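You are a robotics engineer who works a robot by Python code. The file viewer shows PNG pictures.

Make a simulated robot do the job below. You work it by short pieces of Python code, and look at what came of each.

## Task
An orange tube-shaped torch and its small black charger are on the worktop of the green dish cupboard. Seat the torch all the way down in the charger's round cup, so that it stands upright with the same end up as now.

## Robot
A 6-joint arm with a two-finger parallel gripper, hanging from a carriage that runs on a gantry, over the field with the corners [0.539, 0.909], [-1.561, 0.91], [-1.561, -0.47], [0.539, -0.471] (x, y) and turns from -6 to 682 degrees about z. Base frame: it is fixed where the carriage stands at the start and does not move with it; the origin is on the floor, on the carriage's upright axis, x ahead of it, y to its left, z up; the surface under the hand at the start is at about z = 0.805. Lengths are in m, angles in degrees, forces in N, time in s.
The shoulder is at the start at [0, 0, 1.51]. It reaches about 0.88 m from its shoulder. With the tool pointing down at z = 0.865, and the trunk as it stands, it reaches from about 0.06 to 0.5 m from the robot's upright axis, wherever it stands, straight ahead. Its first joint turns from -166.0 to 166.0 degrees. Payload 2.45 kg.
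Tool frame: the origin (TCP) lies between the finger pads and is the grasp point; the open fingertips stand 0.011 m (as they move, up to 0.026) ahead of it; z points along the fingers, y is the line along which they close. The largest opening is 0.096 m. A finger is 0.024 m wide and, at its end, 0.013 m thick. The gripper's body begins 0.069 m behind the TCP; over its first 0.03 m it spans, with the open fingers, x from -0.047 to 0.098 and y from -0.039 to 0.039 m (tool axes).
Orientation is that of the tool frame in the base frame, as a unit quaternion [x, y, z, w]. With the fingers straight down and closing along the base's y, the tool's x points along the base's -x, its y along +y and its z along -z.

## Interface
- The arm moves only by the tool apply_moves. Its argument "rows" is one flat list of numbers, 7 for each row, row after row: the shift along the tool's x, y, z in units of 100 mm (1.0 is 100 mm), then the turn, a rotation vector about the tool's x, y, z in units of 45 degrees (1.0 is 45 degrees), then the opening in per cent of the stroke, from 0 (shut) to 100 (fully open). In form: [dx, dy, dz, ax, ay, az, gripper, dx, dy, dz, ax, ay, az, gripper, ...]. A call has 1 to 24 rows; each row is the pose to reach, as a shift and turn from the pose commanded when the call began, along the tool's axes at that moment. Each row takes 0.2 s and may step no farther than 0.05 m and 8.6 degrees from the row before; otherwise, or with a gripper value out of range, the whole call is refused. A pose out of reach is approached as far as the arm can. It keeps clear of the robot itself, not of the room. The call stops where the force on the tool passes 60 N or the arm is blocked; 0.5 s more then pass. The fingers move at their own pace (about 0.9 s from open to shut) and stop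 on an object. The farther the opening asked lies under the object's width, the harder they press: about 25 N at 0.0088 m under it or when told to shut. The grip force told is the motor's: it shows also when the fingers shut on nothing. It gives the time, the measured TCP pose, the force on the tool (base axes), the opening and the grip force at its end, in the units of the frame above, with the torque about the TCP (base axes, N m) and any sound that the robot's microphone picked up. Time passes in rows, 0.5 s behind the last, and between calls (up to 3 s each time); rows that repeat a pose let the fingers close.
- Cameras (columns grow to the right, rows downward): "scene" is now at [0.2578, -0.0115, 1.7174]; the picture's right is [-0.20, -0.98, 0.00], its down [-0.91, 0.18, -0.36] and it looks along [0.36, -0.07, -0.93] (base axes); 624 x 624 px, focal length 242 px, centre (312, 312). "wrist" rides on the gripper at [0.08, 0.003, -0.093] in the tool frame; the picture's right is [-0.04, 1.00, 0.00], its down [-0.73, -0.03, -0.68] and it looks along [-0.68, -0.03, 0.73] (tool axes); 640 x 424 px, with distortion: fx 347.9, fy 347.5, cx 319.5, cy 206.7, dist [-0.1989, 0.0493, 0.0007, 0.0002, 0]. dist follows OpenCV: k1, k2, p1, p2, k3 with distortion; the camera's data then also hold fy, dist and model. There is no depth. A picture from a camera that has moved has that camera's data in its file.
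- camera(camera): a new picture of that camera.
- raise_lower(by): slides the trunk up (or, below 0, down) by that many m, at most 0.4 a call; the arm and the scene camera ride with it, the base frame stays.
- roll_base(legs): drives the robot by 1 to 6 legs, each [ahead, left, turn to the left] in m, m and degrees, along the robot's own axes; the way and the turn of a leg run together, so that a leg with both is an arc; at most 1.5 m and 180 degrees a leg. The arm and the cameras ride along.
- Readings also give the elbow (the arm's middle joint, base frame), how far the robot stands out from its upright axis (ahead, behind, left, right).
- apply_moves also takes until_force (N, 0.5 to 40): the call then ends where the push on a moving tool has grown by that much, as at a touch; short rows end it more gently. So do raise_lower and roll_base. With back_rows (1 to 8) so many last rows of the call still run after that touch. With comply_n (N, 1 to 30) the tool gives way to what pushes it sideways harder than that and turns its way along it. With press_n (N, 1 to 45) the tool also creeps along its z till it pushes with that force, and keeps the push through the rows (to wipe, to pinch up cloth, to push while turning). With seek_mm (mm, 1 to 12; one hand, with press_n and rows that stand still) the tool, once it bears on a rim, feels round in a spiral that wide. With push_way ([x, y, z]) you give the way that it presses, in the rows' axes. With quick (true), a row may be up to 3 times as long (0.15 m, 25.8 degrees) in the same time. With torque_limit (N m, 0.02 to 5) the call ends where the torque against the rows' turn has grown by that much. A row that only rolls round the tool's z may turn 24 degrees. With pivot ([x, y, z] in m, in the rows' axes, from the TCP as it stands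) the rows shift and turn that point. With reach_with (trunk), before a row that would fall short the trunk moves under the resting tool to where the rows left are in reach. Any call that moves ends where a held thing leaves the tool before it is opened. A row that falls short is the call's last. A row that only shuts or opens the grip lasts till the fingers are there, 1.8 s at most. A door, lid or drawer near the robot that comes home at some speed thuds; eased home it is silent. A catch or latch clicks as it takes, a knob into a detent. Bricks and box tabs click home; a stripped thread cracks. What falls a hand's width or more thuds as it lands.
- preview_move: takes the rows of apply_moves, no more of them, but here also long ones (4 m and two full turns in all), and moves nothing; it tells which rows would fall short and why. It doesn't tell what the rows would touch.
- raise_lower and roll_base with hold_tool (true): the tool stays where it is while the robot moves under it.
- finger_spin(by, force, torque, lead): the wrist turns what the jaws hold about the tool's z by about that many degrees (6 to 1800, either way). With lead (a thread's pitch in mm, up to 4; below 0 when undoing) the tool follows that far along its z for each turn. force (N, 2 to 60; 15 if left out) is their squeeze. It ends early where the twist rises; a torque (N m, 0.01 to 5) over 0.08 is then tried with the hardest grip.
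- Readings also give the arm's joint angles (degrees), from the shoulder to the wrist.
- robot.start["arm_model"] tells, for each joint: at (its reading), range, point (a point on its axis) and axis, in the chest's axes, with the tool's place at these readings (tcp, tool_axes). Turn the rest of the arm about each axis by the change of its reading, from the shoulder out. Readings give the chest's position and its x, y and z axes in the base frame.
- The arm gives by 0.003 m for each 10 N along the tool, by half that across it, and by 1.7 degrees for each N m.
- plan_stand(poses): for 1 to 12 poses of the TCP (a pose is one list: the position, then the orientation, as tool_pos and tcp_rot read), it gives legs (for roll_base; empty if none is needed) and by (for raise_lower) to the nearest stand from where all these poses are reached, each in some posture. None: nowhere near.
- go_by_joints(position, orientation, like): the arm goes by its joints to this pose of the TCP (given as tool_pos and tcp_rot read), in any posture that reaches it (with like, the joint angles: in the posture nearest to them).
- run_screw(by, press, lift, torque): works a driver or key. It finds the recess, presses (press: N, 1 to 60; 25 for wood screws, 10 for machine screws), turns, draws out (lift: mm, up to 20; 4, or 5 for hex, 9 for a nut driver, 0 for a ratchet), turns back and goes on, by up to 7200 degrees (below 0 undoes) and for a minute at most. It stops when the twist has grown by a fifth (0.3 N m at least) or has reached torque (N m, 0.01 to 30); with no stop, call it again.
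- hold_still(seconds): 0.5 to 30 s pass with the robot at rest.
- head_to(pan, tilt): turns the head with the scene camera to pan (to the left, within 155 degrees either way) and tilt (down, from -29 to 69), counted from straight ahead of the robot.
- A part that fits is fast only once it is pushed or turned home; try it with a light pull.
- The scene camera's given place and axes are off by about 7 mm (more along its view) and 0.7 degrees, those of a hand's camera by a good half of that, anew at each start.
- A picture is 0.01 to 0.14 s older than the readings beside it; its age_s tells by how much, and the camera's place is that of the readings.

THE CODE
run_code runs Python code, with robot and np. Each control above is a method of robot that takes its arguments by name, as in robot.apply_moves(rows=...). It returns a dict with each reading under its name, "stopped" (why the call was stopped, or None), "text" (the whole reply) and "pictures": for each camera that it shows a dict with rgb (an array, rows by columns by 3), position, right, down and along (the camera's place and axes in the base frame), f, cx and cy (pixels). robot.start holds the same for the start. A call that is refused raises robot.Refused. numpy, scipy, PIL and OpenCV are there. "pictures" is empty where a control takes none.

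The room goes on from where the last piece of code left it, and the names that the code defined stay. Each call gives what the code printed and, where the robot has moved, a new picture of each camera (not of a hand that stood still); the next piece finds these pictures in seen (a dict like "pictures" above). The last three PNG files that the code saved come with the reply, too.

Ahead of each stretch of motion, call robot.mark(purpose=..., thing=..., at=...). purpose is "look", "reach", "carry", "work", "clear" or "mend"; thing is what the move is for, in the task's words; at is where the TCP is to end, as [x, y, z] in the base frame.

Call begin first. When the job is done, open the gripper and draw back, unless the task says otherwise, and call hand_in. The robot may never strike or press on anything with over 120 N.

Request:
begin()

```text
The code runs in /workdir/runs/start0.
time: 0.0
tool_pos: [0.4391, -0.2665, 1.1071]
tcp_rot: [0.001, 1.0, 0.0, 0.0]
force: [0.2, -0.1, 0.1]
moment: [-0.01, -0.01, -0.02]
gripper_width: 0.0959
finger_force: 0.1
joint angles: [31.2, 32.8, 0.0, 82.5, 0.0, -115.2, -31.2]
elbow: [0.1899, -0.1124, 1.2301]
trunk travel left (down, up): [-0.464, 0.138]
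robot x, y, heading: [0.0023, 0.0003, 0.1]
stands out: [0.491, 0.096, 0.108, 0.335]
chest position: [0.0001, -0.0005, 1.5108]
chest axes: [[1.0, 0.0, 0.0], [0.0, 1.0, 0.0], [0.0, 0.0, 1.0]]
head pan, tilt: [-11.3, 68.8]
at 0 s; pictures: scene, wrist
```

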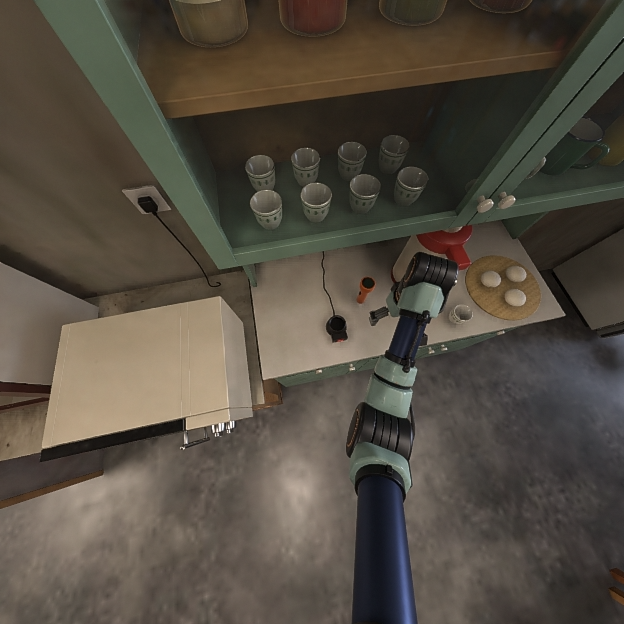

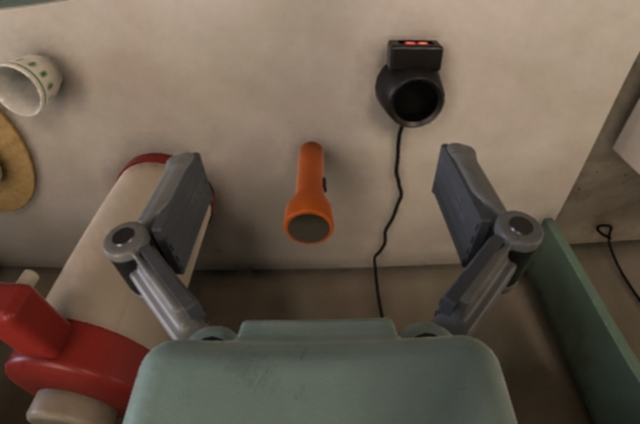

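```python
from PIL import Image
import cv2
s=robot.start
print({k:v for k,v in s.items() if k not in('pictures','text')})
for n,p in s['pictures'].items():
    print(n,{k:v for k,v in p.items() if k!='rgb'})
P0=s['pictures']
def crop(p,box,sc,name):
    im=Image.fromarray(p['rgb']).crop(box)
    im=im.resize((im.width*sc,im.height*sc),Image.BICUBIC)
    im.save(name)
crop(P0['scene'],(300,240,420,360),8,'a.png')
crop(P0['wrist'],(260,20,480,260),4,'b.png')
```

```text
{'stopped': None, 'time': 0.0, 'tool_pos': [0.4391, -0.2665, 1.1071], 'tcp_rot': [0.001, 1.0, 0.0, 0.0], 'force': [0.2, -0.1, 0.1], 'moment': [-0.01, -0.01, -0.02], 'gripper_width': 0.0959, 'finger_force': 0.1, 'joint angles': [31.2, 32.8, 0.0, 82.5, 0.0, -115.2, -31.2], 'elbow': [0.1899, -0.1124, 1.2301], 'trunk travel left (down, up)': [-0.464, 0.138], 'robot x, y, heading': [0.0023, 0.0003, 0.1], 'stands out': [0.491, 0.096, 0.108, 0.335], 'chest position': [0.0001, -0.0005, 1.5108], 'chest axes': [[1.0, 0.0, 0.0], [0.0, 1.0, 0.0], [0.0, 0.0, 1.0]], 'head pan, tilt': [-11.3, 68.8], 'arm_model': {'at': [31.18, 32.77, 0.0, 82.47, 0.0, -115.16, -31.19], 'range': [[-164.0, 164.0], [-66.0, 124.0], [0.0, 0.0], [2.0, 147.0], [-164.0, 164.0], [-115.0, 55.0], [-172.0, 172.0]], 'point': [[0.0, 0.0, 0.1009], [0.0, 0.0, 0.0], [0.0492, -0.0298, -0.0893], [0.1901, -0.1151, -0.2779], [0.2787, -0.1687, -0.2694], [0.4387, -0.2655, -0.1813], [0.4388, -0.2656, -0.2513]], 'axis': [[0.0, 0.0, -1.0], [-0.5178, -0.8555, 0.0], [0.0, 0.0, 0.0], [-0.5178, -0.8555, 0.0], [0.7738, -0.4684, 0.4264], [-0.5178, -0.8555, 0.0001], [0.0011, -0.0007, -1.0]], 'slides': [False, False, False, False, False, False, False], 'tcp': [0.4389, -0.2657, -0.4029], 'tool_axes': [[-1.0, 0.0, -0.0011], [0.0, 1.0, -0.0007], [0.0011, -0.0007, -1.0]]}}
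scene {'position': array([ 0.2578, -0.0115,  1.7174]), 'right': array([-0.196 , -0.9806,  0.    ]), 'down': array([-0.914 ,  0.1827, -0.3624]), 'along': array([ 0.3553, -0.071 , -0.932 ]), 'f': 242.4, 'cx': 312.0, 'cy': 312.0, 'age_s': 0.031}
wrist {'position': array([ 0.3585, -0.2633,  1.2008]), 'right': array([ 4.050e-02,  9.992e-01, -1.000e-04]), 'down': array([ 0.7329, -0.0297,  0.6796]), 'along': array([ 0.679 , -0.0275, -0.7336]), 'f': 347.9, 'cx': 319.5, 'cy': 206.7, 'fy': 347.5, 'dist': array([-0.1989,  0.0493,  0.0007,  0.0002,  0.    ]), 'model': 'radial', 'age_s': 0.041}
at 0 s; pictures: a.png, b.png
```

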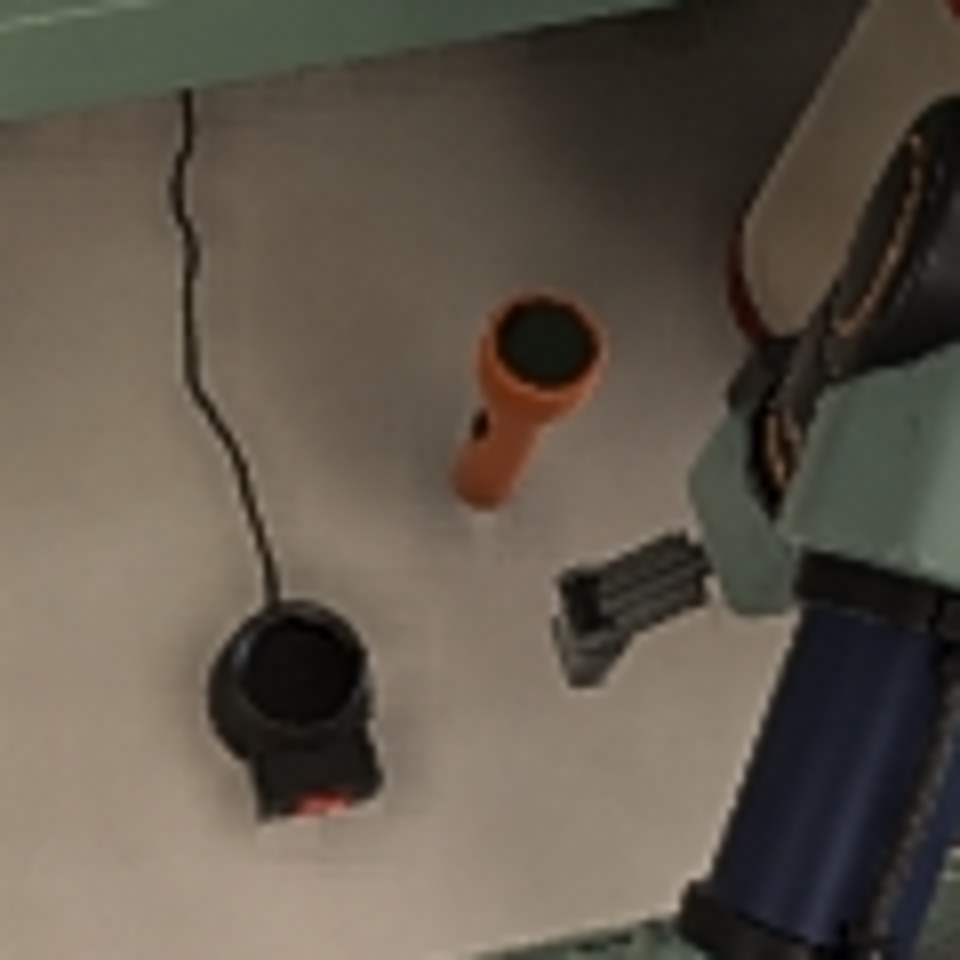

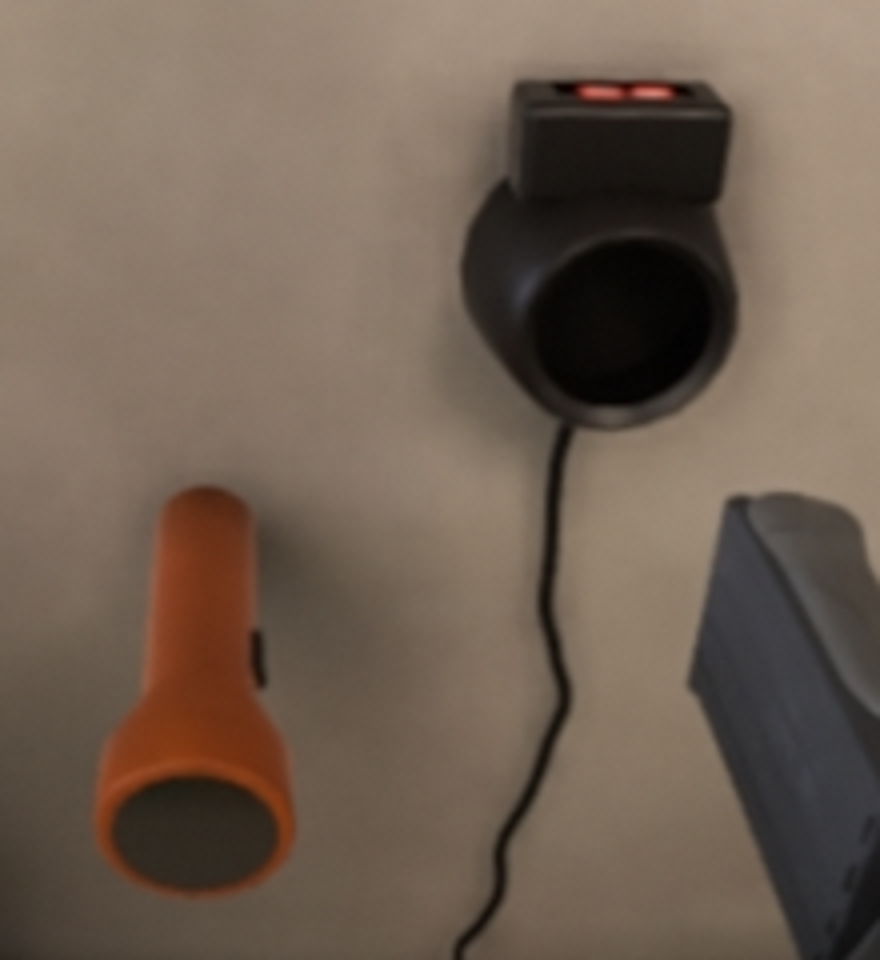

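```python
def ray(p,u,v):
    if 'dist' in p:
        K=np.array([[p['f'],0,p['cx']],[0,p['fy'],p['cy']],[0,0,1]])
        x,y=cv2.undistortPointsIter(np.array([[[u,v]]],float),K,np.array(p['dist'],float),None,None,(3,100,1e-9))[0,0]
    else:
        x,y=(u-p['cx'])/p['f'],(v-p['cy'])/p['f']
    d=x*np.array(p['right'])+y*np.array(p['down'])+np.array(p['along'])
    return np.array(p['position']),d/np.linalg.norm(d)
def proj(p,X):
    X=np.atleast_2d(X)-np.array(p['position'])
    c=np.stack([X@p['right'],X@p['down'],X@p['along']],1)
    if 'dist' in p:
        K=np.array([[p['f'],0,p['cx']],[0,p['fy'],p['cy']],[0,0,1]])
        return cv2.projectPoints(c,np.zeros(3),np.zeros(3),K,np.array(p['dist'],float))[0][:,0]
    return np.stack([p['cx']+p['f']*c[:,0]/c[:,2],p['cy']+p['f']*c[:,1]/c[:,2]],1)
def tri(*rs):
    A=np.zeros((3,3));b=np.zeros(3)
    for o,d in rs:
        M=np.eye(3)-np.outer(d,d);A+=M;b+=M@o
    X=np.linalg.solve(A,b)
    return X,[np.linalg.norm(np.cross(X-o,d)) for o,d in rs]
def onz(r,z):
    o,d=r;return o+d*(z-o[2])/d[2]
S,W=P0['scene'],P0['wrist']
sp=lambda x,y:ray(S,300+x/8-.5,240+y/8-.5)
wp=lambda x,y:ray(W,260+x/4-.5,20+y/4-.5)
print('torch top',tri(sp(546,343),wp(195,833)))
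print('cup top',tri(sp(301,667),wp(622,320)))
print('led',tri(sp(320,803),wp(626,93)))
print('torch foot',onz(sp(484,482),.805),onz(wp(207,525),.805))
for z in (.90,.92,.94,.96):
    print(z,onz(wp(195,833),z),onz(sp(546,343),z),np.linalg.norm(onz(wp(95,825),z)-onz(wp(296,825),z)))
for z in (.83,.85,.87):
    print(z,onz(wp(622,320),z),onz(sp(301,667),z),np.linalg.norm(onz(wp(533,320),z)-onz(wp(712,320),z)))
print(np.linalg.norm(onz(wp(160,525),.805)-onz(wp(255,525),.805)))
crop(S,(200,100,620,420),3,'a.png')
```

```text
torch top (array([ 0.62264587, -0.28667166,  0.9484221 ]), [np.float64(0.0010760253734055697), np.float64(0.0010760253734055593)])
cup top (array([ 0.52918196, -0.16321516,  0.84374562]), [np.float64(0.0005392293333775289), np.float64(0.0005392293333776055)])
led (array([ 0.47161365, -0.1614646 ,  0.81448942]), [np.float64(0.0023853764150566672), np.float64(0.002385376415056735)])
torch foot [ 0.61996798 -0.28552508  0.805     ] [ 0.62092909 -0.28512654  0.805     ]
0.9 [ 0.67221348 -0.2900787   0.9       ] [ 0.64630864 -0.30510412  0.9       ] 0.06254002367128737
0.92 [ 0.65135487 -0.2882982   0.92      ] [ 0.63680268 -0.29792026  0.92      ] 0.058381777416547515
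0.94 [ 0.63049626 -0.2865177   0.94      ] [ 0.62729671 -0.29073641  0.94      ] 0.05422353116180771
0.96 [ 0.60963766 -0.2847372   0.96      ] [ 0.61779075 -0.28355255  0.96      ] 0.050065284907067846
0.83 [ 0.5363366  -0.15949534  0.83      ] [ 0.53291145 -0.16538965  0.83      ] 0.053354268710230655
0.85 [ 0.52674455 -0.1650943   0.85      ] [ 0.52671106 -0.16192132  0.85      ] 0.050476476438912905
0.87 [ 0.5171525  -0.17069326  0.87      ] [ 0.52051067 -0.15845299  0.87      ] 0.047598684167595204
0.032219943493643356
at 0 s; pictures: a.png
```

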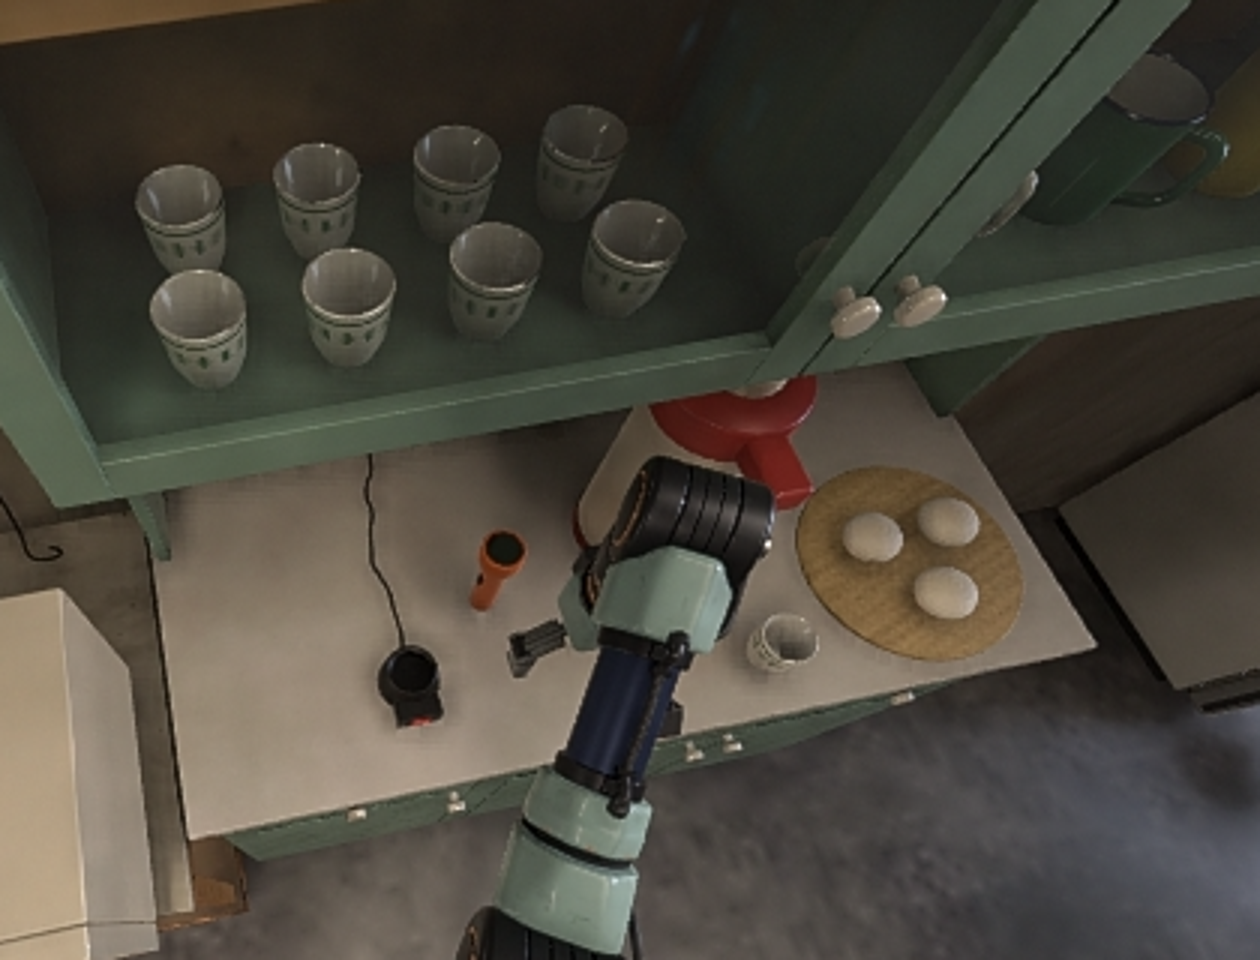

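```python
ap=lambda x,y:ray(S,200+x/3-.5,100+y/3-.5)
def ony(r,y):
    o,d=r;return o+d*(y-o[1])/d[1]
def onx(r,x):
    o,d=r;return o+d*(x-o[0])/d[0]
print('worktop FL',onz(ap(190,837),.805),'FR',onz(ap(1096,647),.805),'L',onz(ap(150,560),.805))
print('support L',onz(ap(165,558),.805),'support R',onz(ap(940,416),.805))
print('back edge',onz(ray(W,300,268),.805), 'support wrist',onz(ray(W,545,222),.805))
for y in (.06,.08,.1,.12):
    print(y,ony(ap(55,503),y))
for x in (.52,.55,.58,.6,.62):
    print(x,onx(ap(55,503),x),onx(ap(800,376),x),onx(ap(1259,293),x),'knob',onx(ap(856,316),x-.025))
print('flask base',onz(ap(575,520),.805),onz(ray(W,150,155),.805),onz(ray(W,213,205),.805))
print('spout',tri(ap(795,497),ray(W,10,292)))
print('switch',tri(sp(480,425),wp(259,658)))
print(onx(wp(257,630),.622),onx(wp(262,688),.622))
for yy in (690,720,760): print(onx(wp(200,yy),.622))
Image.fromarray(np.clip((W['rgb']/255.)**.6*255,0,255).astype('uint8')).resize((1280,848),Image.BICUBIC).save('a.png')
Wg=dict(W);Wg['rgb']=np.clip((W['rgb']/255.)**.45*300,0,255).astype('uint8')
crop(Wg,(360,25,460,140),8,'b.png')
crop(W,(270,130,350,250),8,'c.png')
```

```text
worktop FL [0.38545604 0.14597715 0.805     ] FR [ 0.39311456 -1.07456731  0.805     ] L [0.77175942 0.15432244 0.805     ]
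support L [0.77077    0.13331326 0.805     ] support R [ 0.7811852  -1.05436172  0.805     ]
back edge [ 0.87952085 -0.32087473  0.805     ] support wrist [0.77785842 0.12112498 0.805     ]
0.06 [0.41327839 0.06       1.49344258]
0.08 [0.45676885 0.08       1.43079714]
0.1 [0.50025931 0.1        1.36815171]
0.12 [0.54374977 0.12       1.30550628]
0.52 [0.52       0.10907817 1.33971642] [ 0.52       -0.36794691  1.34158275] [ 0.52       -0.69144902  1.34817157] knob [ 0.495      -0.33724809  1.42195816]
0.55 [0.55      0.1228743 1.2965032] [ 0.55       -0.40873031  1.29858306] [ 0.55       -0.76924639  1.30592576] knob [ 0.525      -0.37844726  1.384592  ]
0.58 [0.58       0.13667043 1.25328997] [ 0.58       -0.44951371  1.25558338] [ 0.58       -0.84704376  1.26367994] knob [ 0.555      -0.41964642  1.34722583]
0.6 [0.6        0.14586785 1.22448116] [ 0.6        -0.47670264  1.22691692] [ 0.6        -0.89890868  1.23551607] knob [ 0.575      -0.44711254  1.32231505]
0.62 [0.62       0.15506527 1.19567234] [ 0.62       -0.50389158  1.19825046] [ 0.62       -0.95077359  1.20735219] knob [ 0.595      -0.47457865  1.29740427]
flask base [ 0.71634857 -0.45104665  0.805     ] [ 0.61405146 -0.51638308  0.805     ] [ 0.71437088 -0.44545509  0.805     ]
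spout (array([ 0.5712855 , -0.55205771,  1.06581077]), [np.float64(0.007388072140985464), np.float64(0.007388072140985574)])
switch (array([ 0.61881104, -0.26850804,  0.88063583]), [np.float64(0.0004341361004825643), np.float64(0.00043413610048258683)])
[ 0.622      -0.26874     0.86252068] [ 0.622      -0.26753042  0.89018924]
[ 0.622      -0.2856984   0.89022625]
[ 0.622      -0.2854148   0.90348494]
[ 0.622      -0.28506065  0.92019723]
at 0 s; pictures: a.png, b.png, c.png
```

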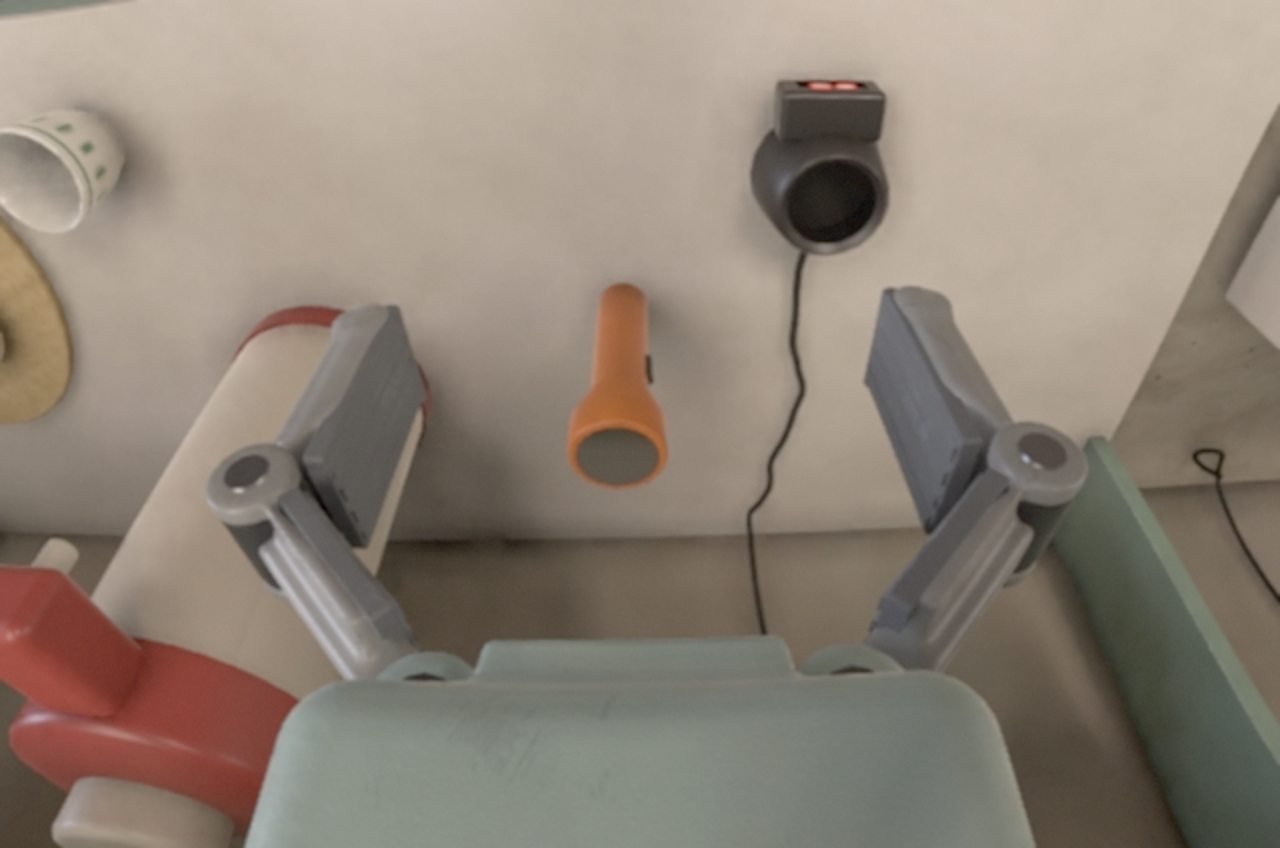

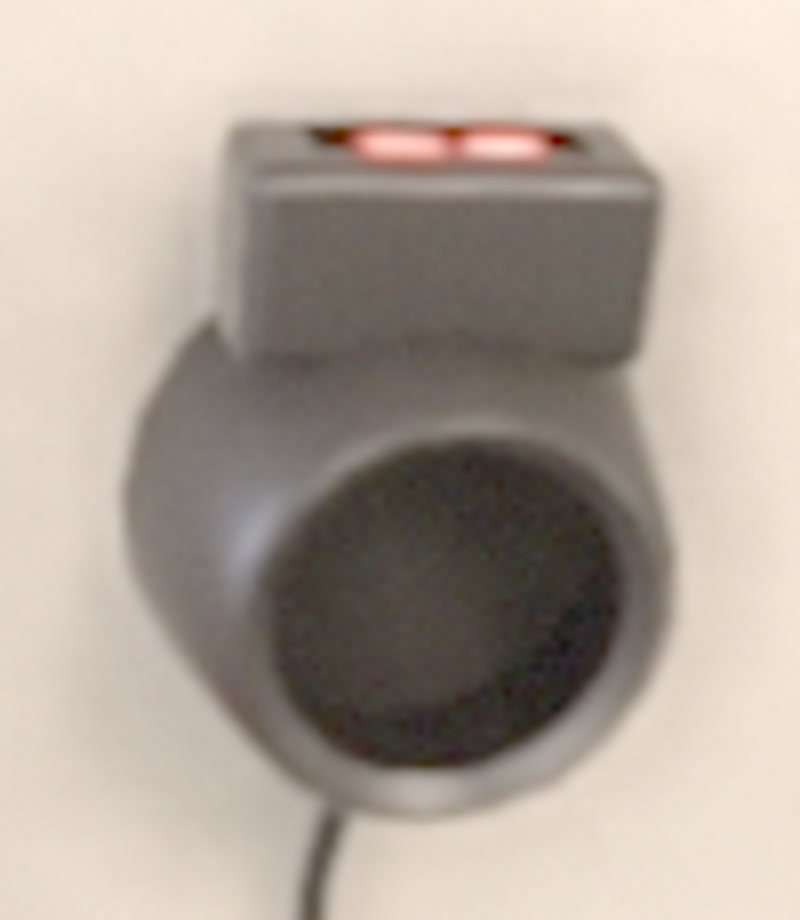

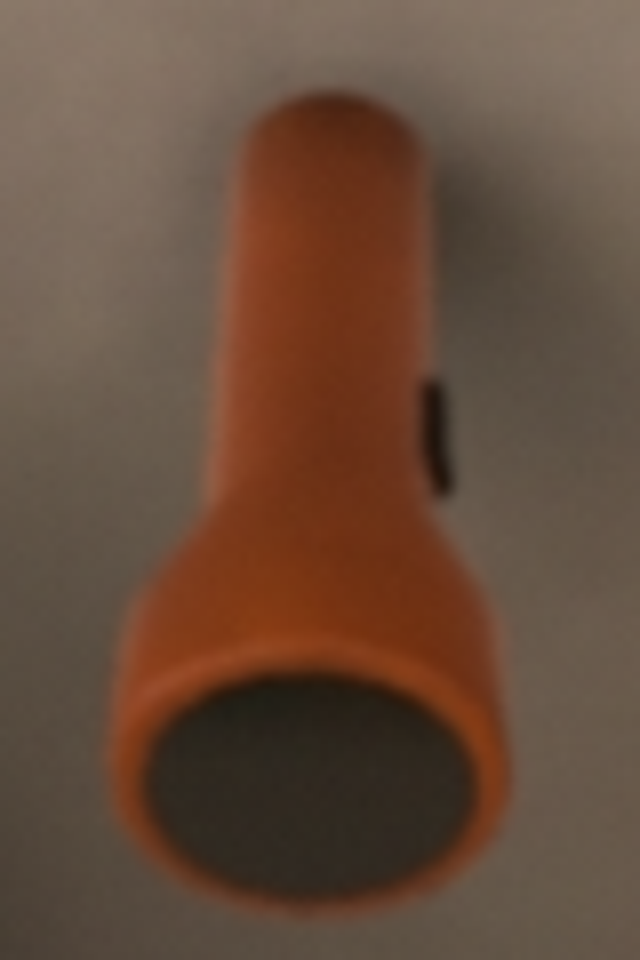

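```python
from scipy.spatial.transform import Rotation as Rot, Slerp
from scipy.optimize import least_squares
Rdown=Rot.from_quat([0,1,0,0])
def ori(tilt,yaw=0): return Rot.from_euler('z',yaw,degrees=True)*Rot.from_euler('y',-tilt,degrees=True)*Rdown
print(ori(30).as_matrix().round(3))
am=s['arm_model']
def fk(q):
    R=np.eye(3);t=np.zeros(3);pts=[]
    for i in range(7):
        a=np.array(am['axis'][i]);p=np.array(am['point'][i])
        pts.append(R@p+t)
        Ri=Rot.from_rotvec(a*np.radians(q[i]-am['at'][i])).as_matrix()
        t=R@(p-Ri@p)+t;R=R@Ri
    return R@np.array(am['tcp'])+t,R@np.array(am['tool_axes']).T,np.array(pts)
def ik(pos,R,chest):
    def f(q):
        p,Rr,_=fk(q)
        return np.r_[(p+chest-pos)*10,Rot.from_matrix(Rr@R.as_matrix().T).as_rotvec(),q[2]]
    r=least_squares(f,am['at']);return r.x.round(1),round(r.cost,6),(fk(r.x)[2][[3,5]]+chest).round(3).tolist()
for dz in (-.10,-.13,-.16):
  for tilt,yaw in ((30,0),(30,-15),(35,-15)):
    print(dz,tilt,yaw)
    for pos in ([.622,-.286,.935],[.529,-.163,1.0],[.529,-.163,.94]):
        print('   ',ik(np.array(pos),ori(tilt,yaw),np.array([0,0,1.5108+dz])))
print(robot.plan_stand(poses=[[.622,-.286,.935,*ori(30,-15).as_quat()],[.529,-.163,.94,*ori(30,-15).as_quat()]])['text'])
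```

```text
[[-0.866  0.     0.5  ]
 [ 0.     1.     0.   ]
 [-0.5    0.    -0.866]]
-0.1 30 0
    (array([ 29.2,  48.5,   0. ,  33.8,  17. , -56.8, -35.3]), np.float64(0.0), [[0.253, -0.141, 1.204], [0.511, -0.286, 1.127]])
    (array([ 21.3,  20.7,  -0. ,  95.1,  10.5, -87.5, -19.1]), np.float64(0.0), [[0.148, -0.058, 1.093], [0.418, -0.163, 1.192]])
    (array([ 21.3,  18.4,   0. ,  87.1,  10.7, -77.3, -21. ]), np.float64(0.0), [[0.136, -0.053, 1.086], [0.418, -0.163, 1.132]])
-0.1 30 -15
    (array([ 26.5,  44.8,   0. ,  41.1,   6.9, -56.6, -13.8]), np.float64(0.0), [[0.246, -0.123, 1.185], [0.515, -0.257, 1.127]])
    (array([ 17.7,  19.8,   0. ,  96.5,   1.3, -86.3,  -2.4]), np.float64(0.0), [[0.147, -0.047, 1.09], [0.422, -0.134, 1.192]])
    (array([ 17.7,  17.4,   0. ,  88.5,   1.4, -75.9,  -2.6]), np.float64(0.0), [[0.134, -0.043, 1.084], [0.422, -0.134, 1.132]])
-0.1 35 -15
    (array([ 26.9,  40.5,   0. ,  47.3,   8.4, -53.6, -14.8]), np.float64(0.0), [[0.23, -0.116, 1.165], [0.499, -0.253, 1.117]])
    (array([ 17.8,  16.7,   0. ,  99. ,   1.6, -80.8,  -2.5]), np.float64(0.0), [[0.13, -0.042, 1.082], [0.406, -0.13, 1.182]])
    (array([ 17.8,  14.4,  -0. ,  90.7,   1.7, -70.2,  -2.8]), np.float64(0.0), [[0.118, -0.038, 1.077], [0.406, -0.13, 1.122]])
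-0.13 30 0
    (array([ 29.2,  46.5,   0. ,  43.5,  15.7, -64.1, -32.9]), np.float64(0.0), [[0.246, -0.138, 1.164], [0.511, -0.286, 1.127]])
    (array([ 21.3,  22.5,  -0. ,  98.3,  10.5, -92.5, -18.2]), np.float64(0.0), [[0.157, -0.061, 1.068], [0.418, -0.163, 1.192]])
    (array([ 21.3,  19.3,  -0. ,  91.3,  10.6, -82.5, -20. ]), np.float64(0.0), [[0.141, -0.055, 1.059], [0.418, -0.163, 1.132]])
-0.13 30 -15
    (array([ 26.5,  43.6,  -0. ,  49.1,   6.4, -63.3, -12.9]), np.float64(0.0), [[0.242, -0.121, 1.149], [0.515, -0.257, 1.127]])
    (array([ 17.7,  21.6,  -0. ,  99.7,   1.3, -91.3,  -2.3]), np.float64(0.0), [[0.156, -0.05, 1.065], [0.422, -0.134, 1.192]])
    (array([ 17.7,  18.4,  -0. ,  92.8,   1.3, -81.2,  -2.5]), np.float64(0.0), [[0.139, -0.044, 1.056], [0.422, -0.134, 1.132]])
-0.13 35 -15
    (array([ 26.9,  39.6,  -0. ,  54.4,   7.8, -59.9, -13.7]), np.float64(0.0), [[0.226, -0.115, 1.132], [0.499, -0.253, 1.117]])
    (array([ 17.8,  18.5,   0. , 102.4,   1.6, -85.9,  -2.4]), np.float64(0.0), [[0.14, -0.045, 1.057], [0.406, -0.13, 1.182]])
    (array([ 17.8,  15.4,  -0. ,  95.1,   1.6, -75.5,  -2.7]), np.float64(0.0), [[0.123, -0.039, 1.049], [0.406, -0.13, 1.122]])
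-0.16 30 0
    (array([ 29.2,  45.9,  -0. ,  50.2,  15.1, -70. , -31.1]), np.float64(0.0), [[0.244, -0.137, 1.131], [0.511, -0.286, 1.127]])
    (array([ 21.3,  24.6,   0. , 101.1,  10.5, -97.3, -17.3]), np.float64(0.0), [[0.168, -0.066, 1.044], [0.418, -0.163, 1.192]])
    (array([ 21.3,  20.7,   0. ,  95.1,  10.5, -87.5, -19.1]), np.float64(0.0), [[0.148, -0.058, 1.033], [0.418, -0.163, 1.132]])
-0.16 30 -15
    (array([ 26.5,  43.4,   0. ,  55. ,   6.2, -69. , -12.2]), np.float64(0.0), [[0.241, -0.121, 1.119], [0.515, -0.257, 1.127]])
    (array([ 17.7,  23.8,  -0. , 102.5,   1.3, -96.3,  -2.2]), np.float64(0.0), [[0.168, -0.053, 1.042], [0.422, -0.134, 1.192]])
    (array([ 17.7,  19.8,  -0. ,  96.5,   1.3, -86.3,  -2.4]), np.float64(0.0), [[0.147, -0.047, 1.03], [0.422, -0.134, 1.132]])
-0.16 35 -15
    (array([ 26.9,  39.6,   0. ,  60. ,   7.5, -65.4, -12.9]), np.float64(0.0), [[0.226, -0.115, 1.102], [0.499, -0.253, 1.117]])
    (array([ 17.8,  20.7,  -0. , 105.3,   1.6, -91. ,  -2.2]), np.float64(0.0), [[0.151, -0.049, 1.033], [0.406, -0.13, 1.182]])
    (array([ 17.8,  16.7,   0. ,  99. ,   1.6, -80.8,  -2.5]), np.float64(0.0), [[0.13, -0.042, 1.022], [0.406, -0.13, 1.122]])
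legs: [[0.15, 0.0, 0.0]]
by: -0.1
at 0 s; pictures: scene, wrist
```

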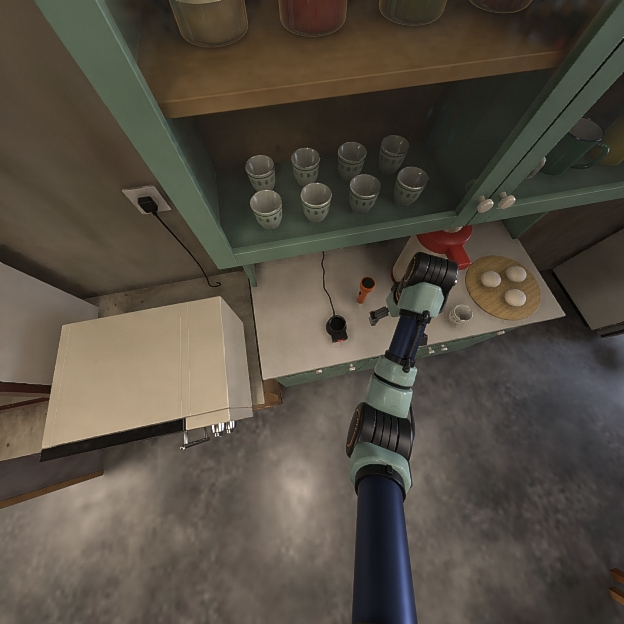

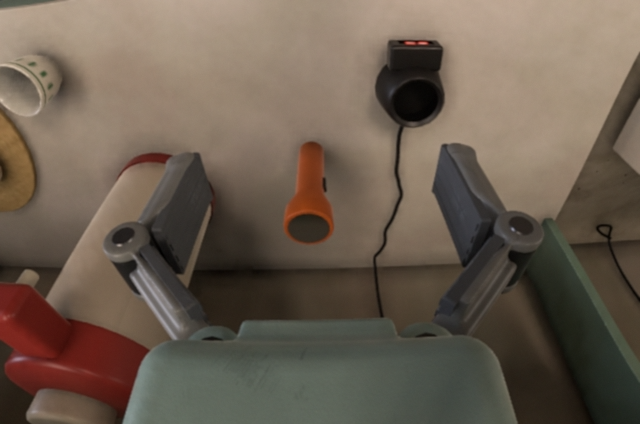

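```python
def show(r):
    print({k:r[k] for k in r if k not in('pictures','text','arm_model','chest axes','stands out','head pan, tilt')})
robot.mark(purpose='reach',thing='orange torch',at=[.622,-.286,.935])
r=robot.raise_lower(by=-.12);show(r)
```

```text
{'stopped': None, 'time': 2.0, 'tool_pos': [0.4395, -0.2655, 0.9871], 'tcp_rot': [0.001, 1.0, -0.001, 0.0], 'force': [0.5, -0.2, -0.1], 'moment': [0.01, 0.0, 0.01], 'gripper_width': 0.0959, 'finger_force': 0.0, 'joint angles': [31.2, 32.8, 0.0, 82.5, 0.0, -115.1, -31.2], 'elbow': [0.1905, -0.1157, 1.1135], 'trunk travel left (down, up)': [-0.344, 0.258], 'robot x, y, heading': [0.0023, 0.0003, 0.1], 'chest position': [-0.0006, 0.0005, 1.3907]}
at 2 s; pictures: scene, wrist
```

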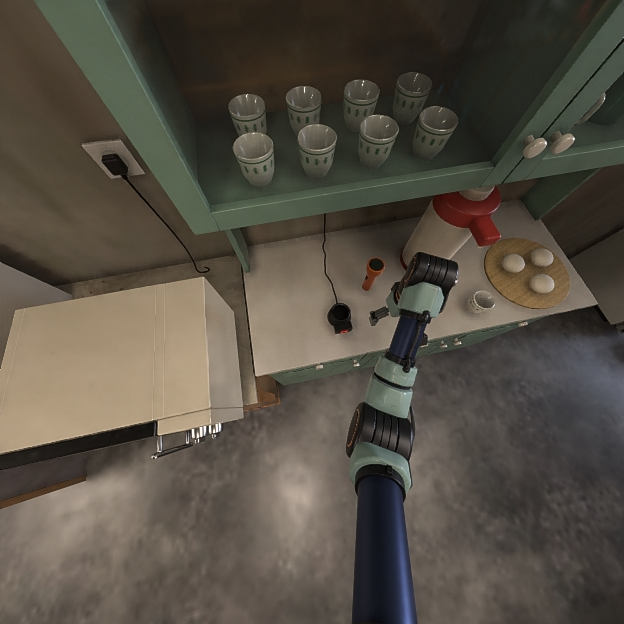

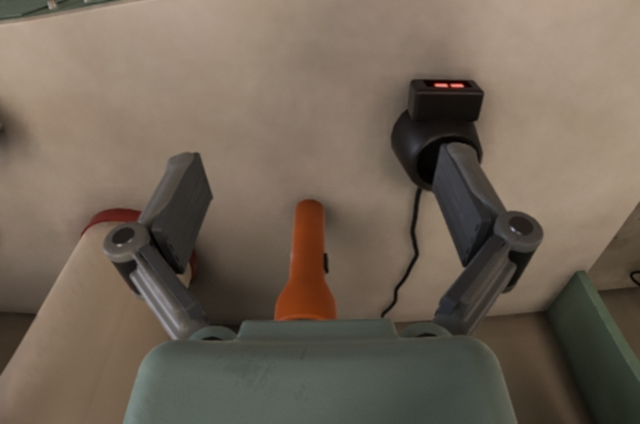

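```python
P1=dict(seen);S1,W1=P1['scene'],P1['wrist']
print('cupboard corner',tri(ap(55,503),ray(S1,194,234)))
print('knob',tri(ap(856,316),ray(S1,534,148)))
def gam(p,g=.5,k=280):
    q=dict(p);q['rgb']=np.clip((p['rgb']/255.)**g*k,0,255).astype('uint8');return q
from PIL import ImageDraw
def circ(c,r,n=72):
    a=np.linspace(0,2*np.pi,n);return np.array(c)+np.stack([r*np.cos(a),r*np.sin(a),0*a],1)
def over(p,box,sc,curves,name=None,g=True):
    im=Image.fromarray((gam(p) if g else p)['rgb']).crop(box);im=im.resize((im.width*sc,im.height*sc),Image.BICUBIC)
    d=ImageDraw.Draw(im)
    for C in curves:
        uv=(proj(p,C)+.5-np.array(box[:2]))*sc
        for u,v in uv:d.ellipse([u-1,v-1,u+1,v+1],fill=(0,255,255))
    if name: im.save(name)
    return im
def side(ims,name):
    o=Image.new('RGB',(sum(i.width for i in ims),max(i.height for i in ims)));x=0
    for i in ims:o.paste(i,(x,0));x+=i.width
    o.save(name)
def torch(x,y,z0=.805): return [circ([x,y,z0+h],r) for h,r in((0,.016),(.095,.016),(.12,.026),(.143,.026))]
def cup(x,y,zt=.846): return [circ([x,y,zt],.025),circ([x,y,zt],.031),circ([x,y,.805],.038)]
T=torch(.622,-.286);C=cup(.529,-.1635)
side([over(W,(270,130,350,250),7,T),over(W1,(265,190,350,330),7,T)],'a.png')
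side([over(W,(365,25,460,140),7,C),over(W1,(380,65,495,200),7,C)],'b.png')
side([over(S,(320,265,385,350),10,C+T),over(S1,(320,250,390,340),10,C+T)],'c.png')
```

```text
cupboard corner (array([0.59969957, 0.14688568, 1.22423167]), [np.float64(0.00105070225157296), np.float64(0.0010507022515729666)])
knob (array([ 0.57034556, -0.4411206 ,  1.32787381]), [np.float64(0.00023548284633183948), np.float64(0.00023548284633185897)])
at 2 s; pictures: a.png, b.png, c.png
```

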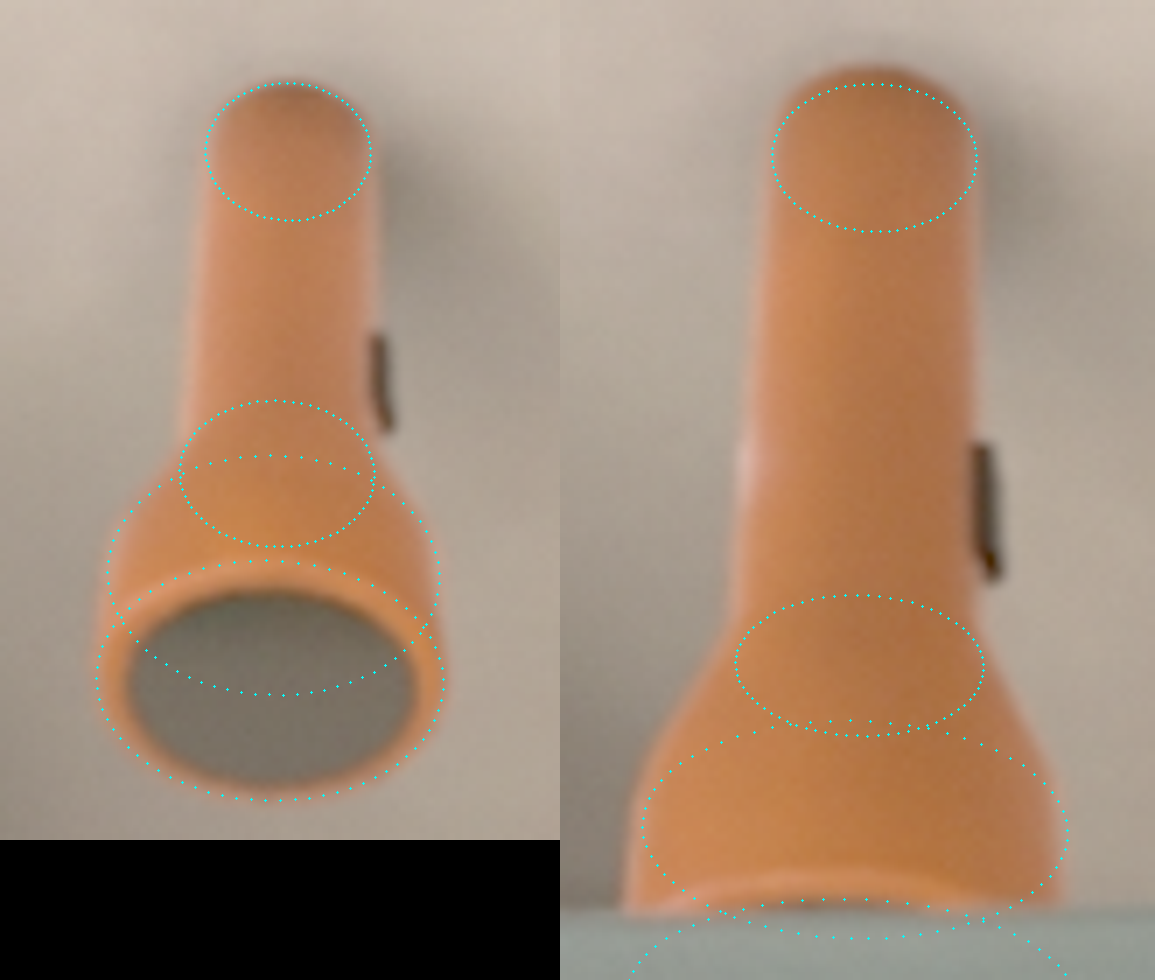

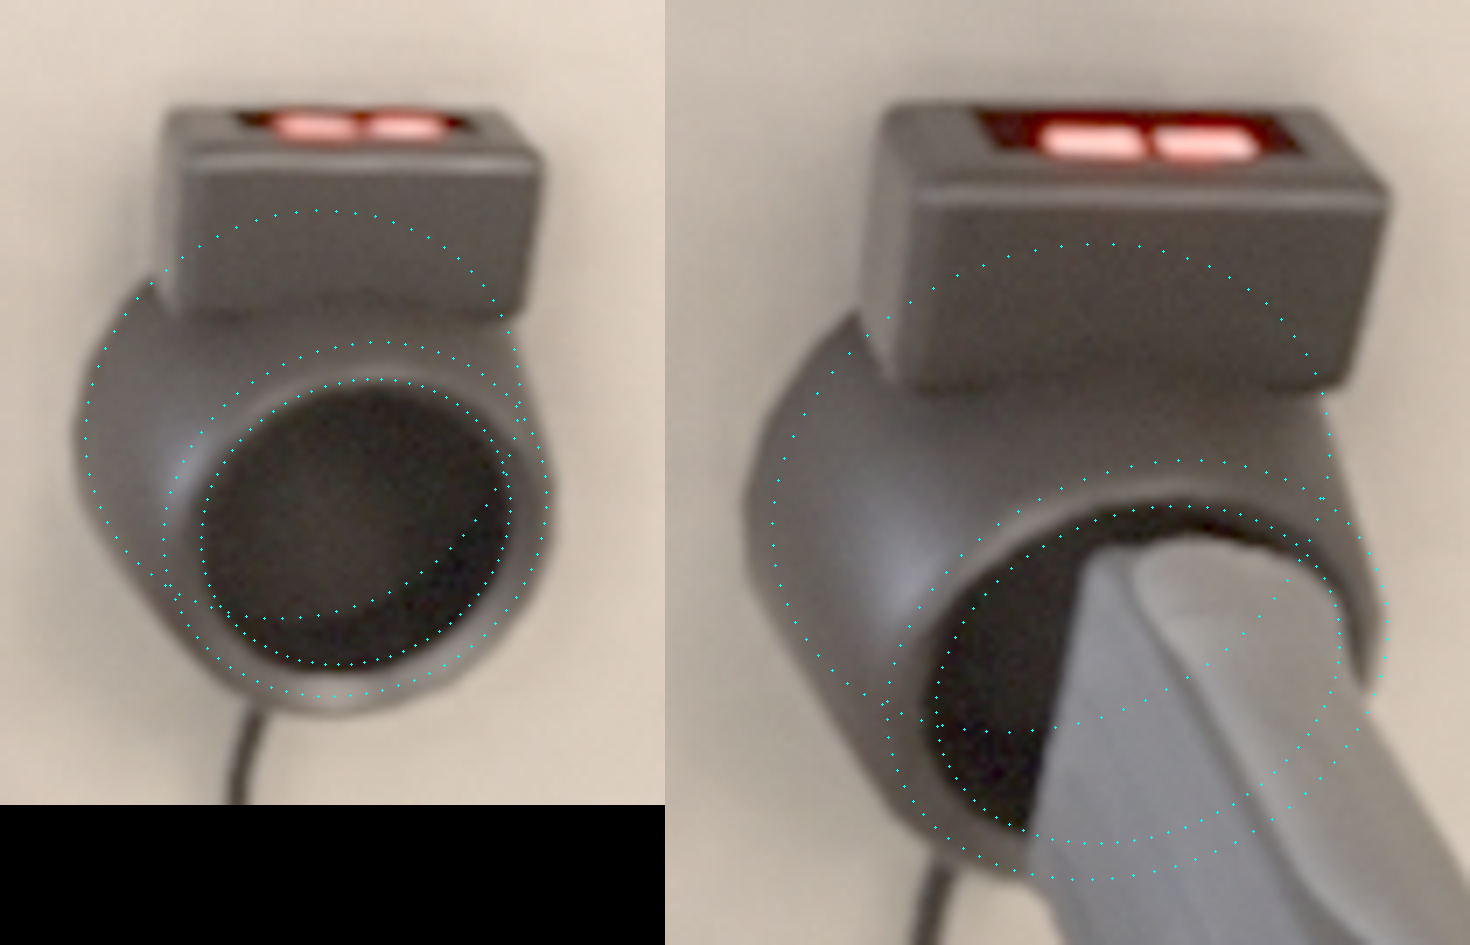

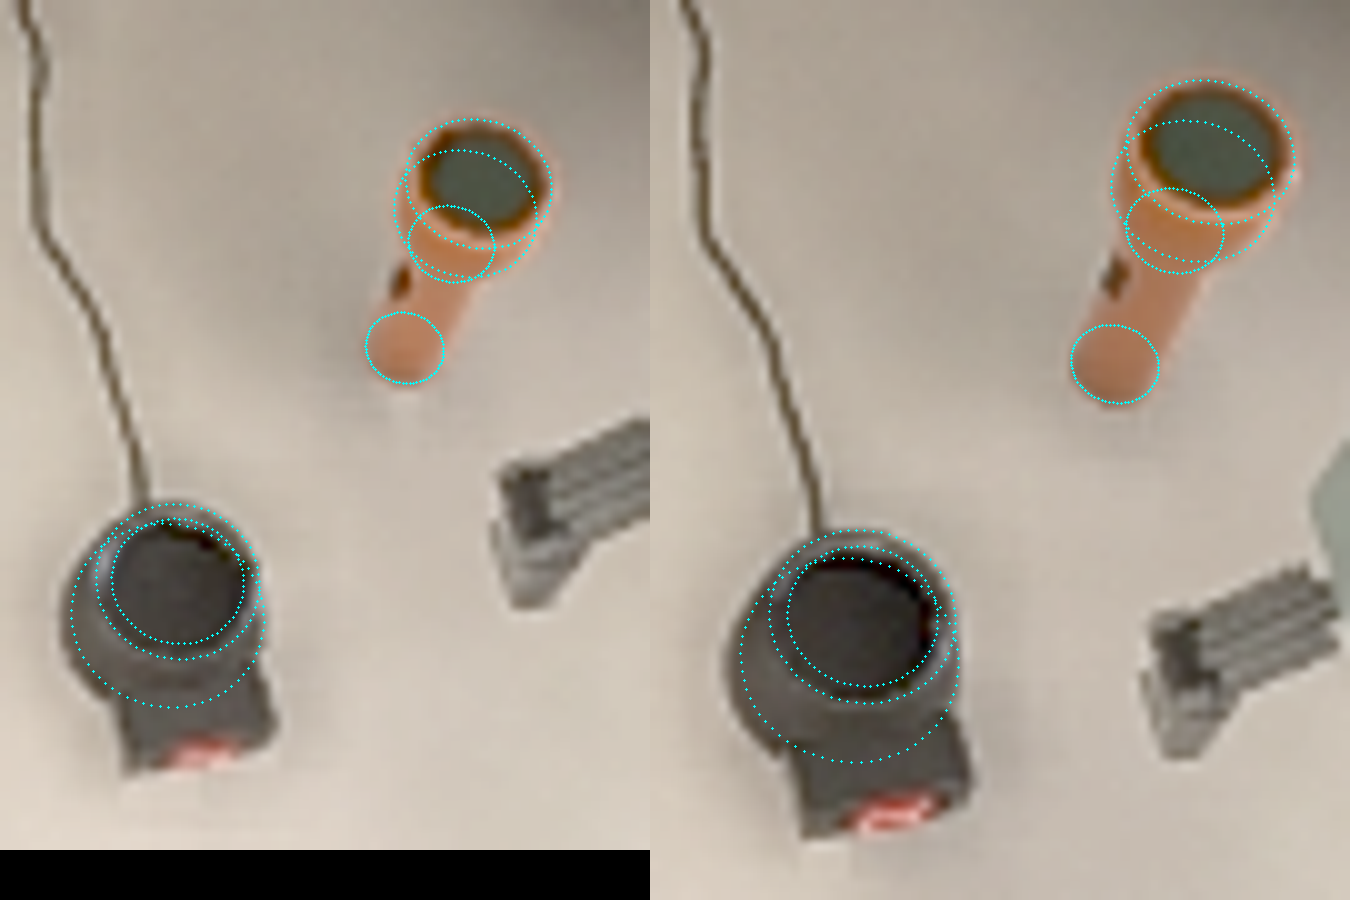

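```python
def pose(r): return np.array(r['tool_pos']),Rot.from_quat(r['tcp_rot'])
def rows_for(cur,path):
    p0,R0=cur;o=[]
    for p,R,g in path:
        o+=list(R0.inv().apply(np.array(p)-p0)*10)+list((R0.inv()*R).as_rotvec(degrees=True)/45)+[g]
    return [float(x) for x in o]
def ease(n): 
    t=np.arange(1,n+1)/n;return t*t*(3-2*t)
def line(cur,p,R,g,n):
    sl=Slerp([0,1],Rot.concatenate([cur[1],R]))
    return [(cur[0]+(np.array(p)-cur[0])*t,sl(t),g) for t in ease(n)]
RG=ori(30);G=np.array([.621,-.286,.936]);zt=RG.apply([0,0,1])
cur=pose(r)
rows=rows_for(cur,line(cur,G-.055*zt,RG,100,9))
pv=robot.preview_move(rows=rows);print(pv['text'])
```

```text
every row is in reach
at 2 s; pictures: scene, wrist
```

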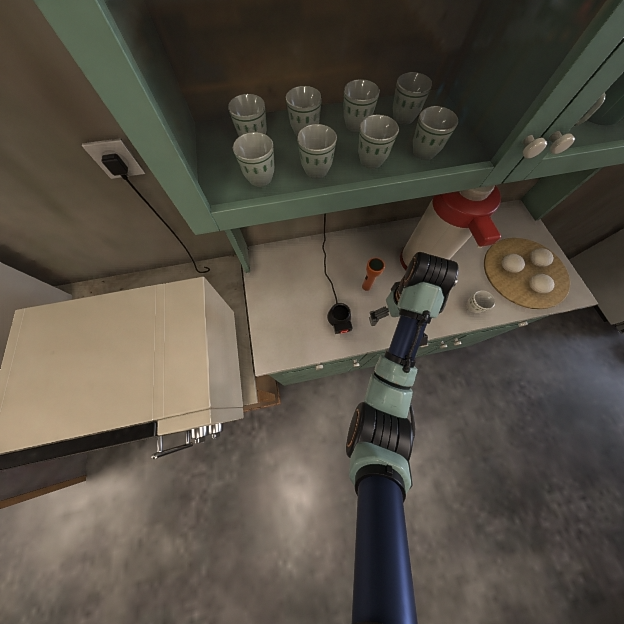

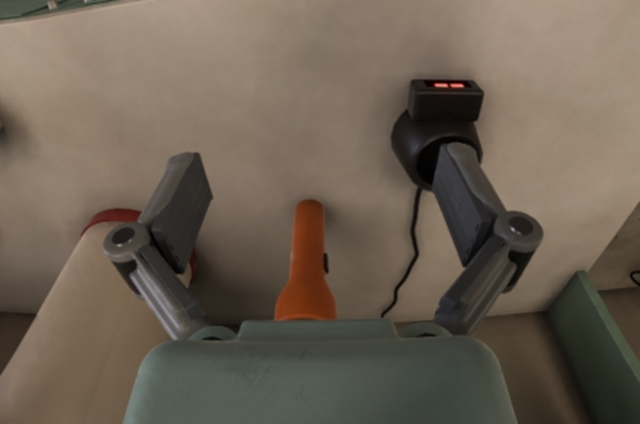

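```python
robot.mark(purpose='reach',thing='orange torch',at=G.tolist())
r=robot.apply_moves(rows=rows);show(r)
```

```text
{'stopped': None, 'time': 4.2, 'tool_pos': [0.5935, -0.2865, 0.9839], 'tcp_rot': [-0.002, 0.966, 0.001, 0.259], 'force': [0.1, 0.1, 0.1], 'moment': [0.01, 0.0, 0.02], 'gripper_width': 0.0959, 'finger_force': 0.0, 'joint angles': [30.7, 40.3, 0.0, 62.4, 15.2, -76.9, -30.9], 'elbow': [0.2203, -0.1278, 1.1472], "joints allow a turn about the tool's z of": [200.0, -140.0], 'trunk travel left (down, up)': [-0.344, 0.258], 'robot x, y, heading': [0.0023, 0.0003, 0.1], 'chest position': [-0.0007, 0.0006, 1.3908]}
at 4 s; pictures: scene, wrist
```

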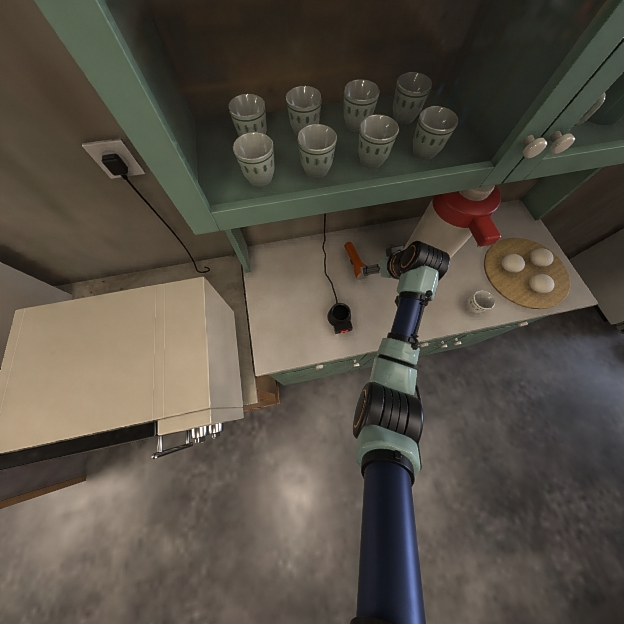

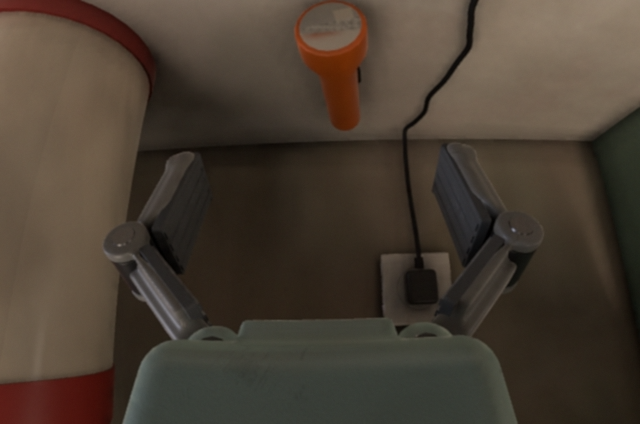

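```python
print(r['text'])
P2=dict(seen);S2,W2=P2['scene'],P2['wrist']
print(r['pictures'].keys())
ims=[]
for p in (r['pictures'].get('wrist'),W2):
    if p is not None: ims.append(over(p,(270,0,400,150),6,[],g=False))
side(ims,'a.png')
ims=[]
for p in (r['pictures'].get('scene'),S2):
    if p is not None: ims.append(over(p,(315,225,405,345),8,C+T))
side(ims,'b.png')
```

```text
time: 4.2
tool_pos: [0.5935, -0.2865, 0.9839]
tcp_rot: [-0.002, 0.966, 0.001, 0.259]
force: [0.1, 0.1, 0.1]
moment: [0.01, 0.0, 0.02]
gripper_width: 0.0959
finger_force: 0.0
joint angles: [30.7, 40.3, 0.0, 62.4, 15.2, -76.9, -30.9]
elbow: [0.2203, -0.1278, 1.1472]
joints allow a turn about the tool's z of: [200.0, -140.0]
trunk travel left (down, up): [-0.344, 0.258]
robot x, y, heading: [0.0023, 0.0003, 0.1]
stands out: [0.609, 0.097, 0.108, 0.356]
chest position: [-0.0007, 0.0006, 1.3908]
chest axes: [[1.0, 0.0, -0.0001], [0.0, 1.0, 0.0001], [0.0001, -0.0001, 1.0]]
head pan, tilt: [-11.3, 68.8]
dict_keys([])
at 4 s; pictures: a.png, b.png
```

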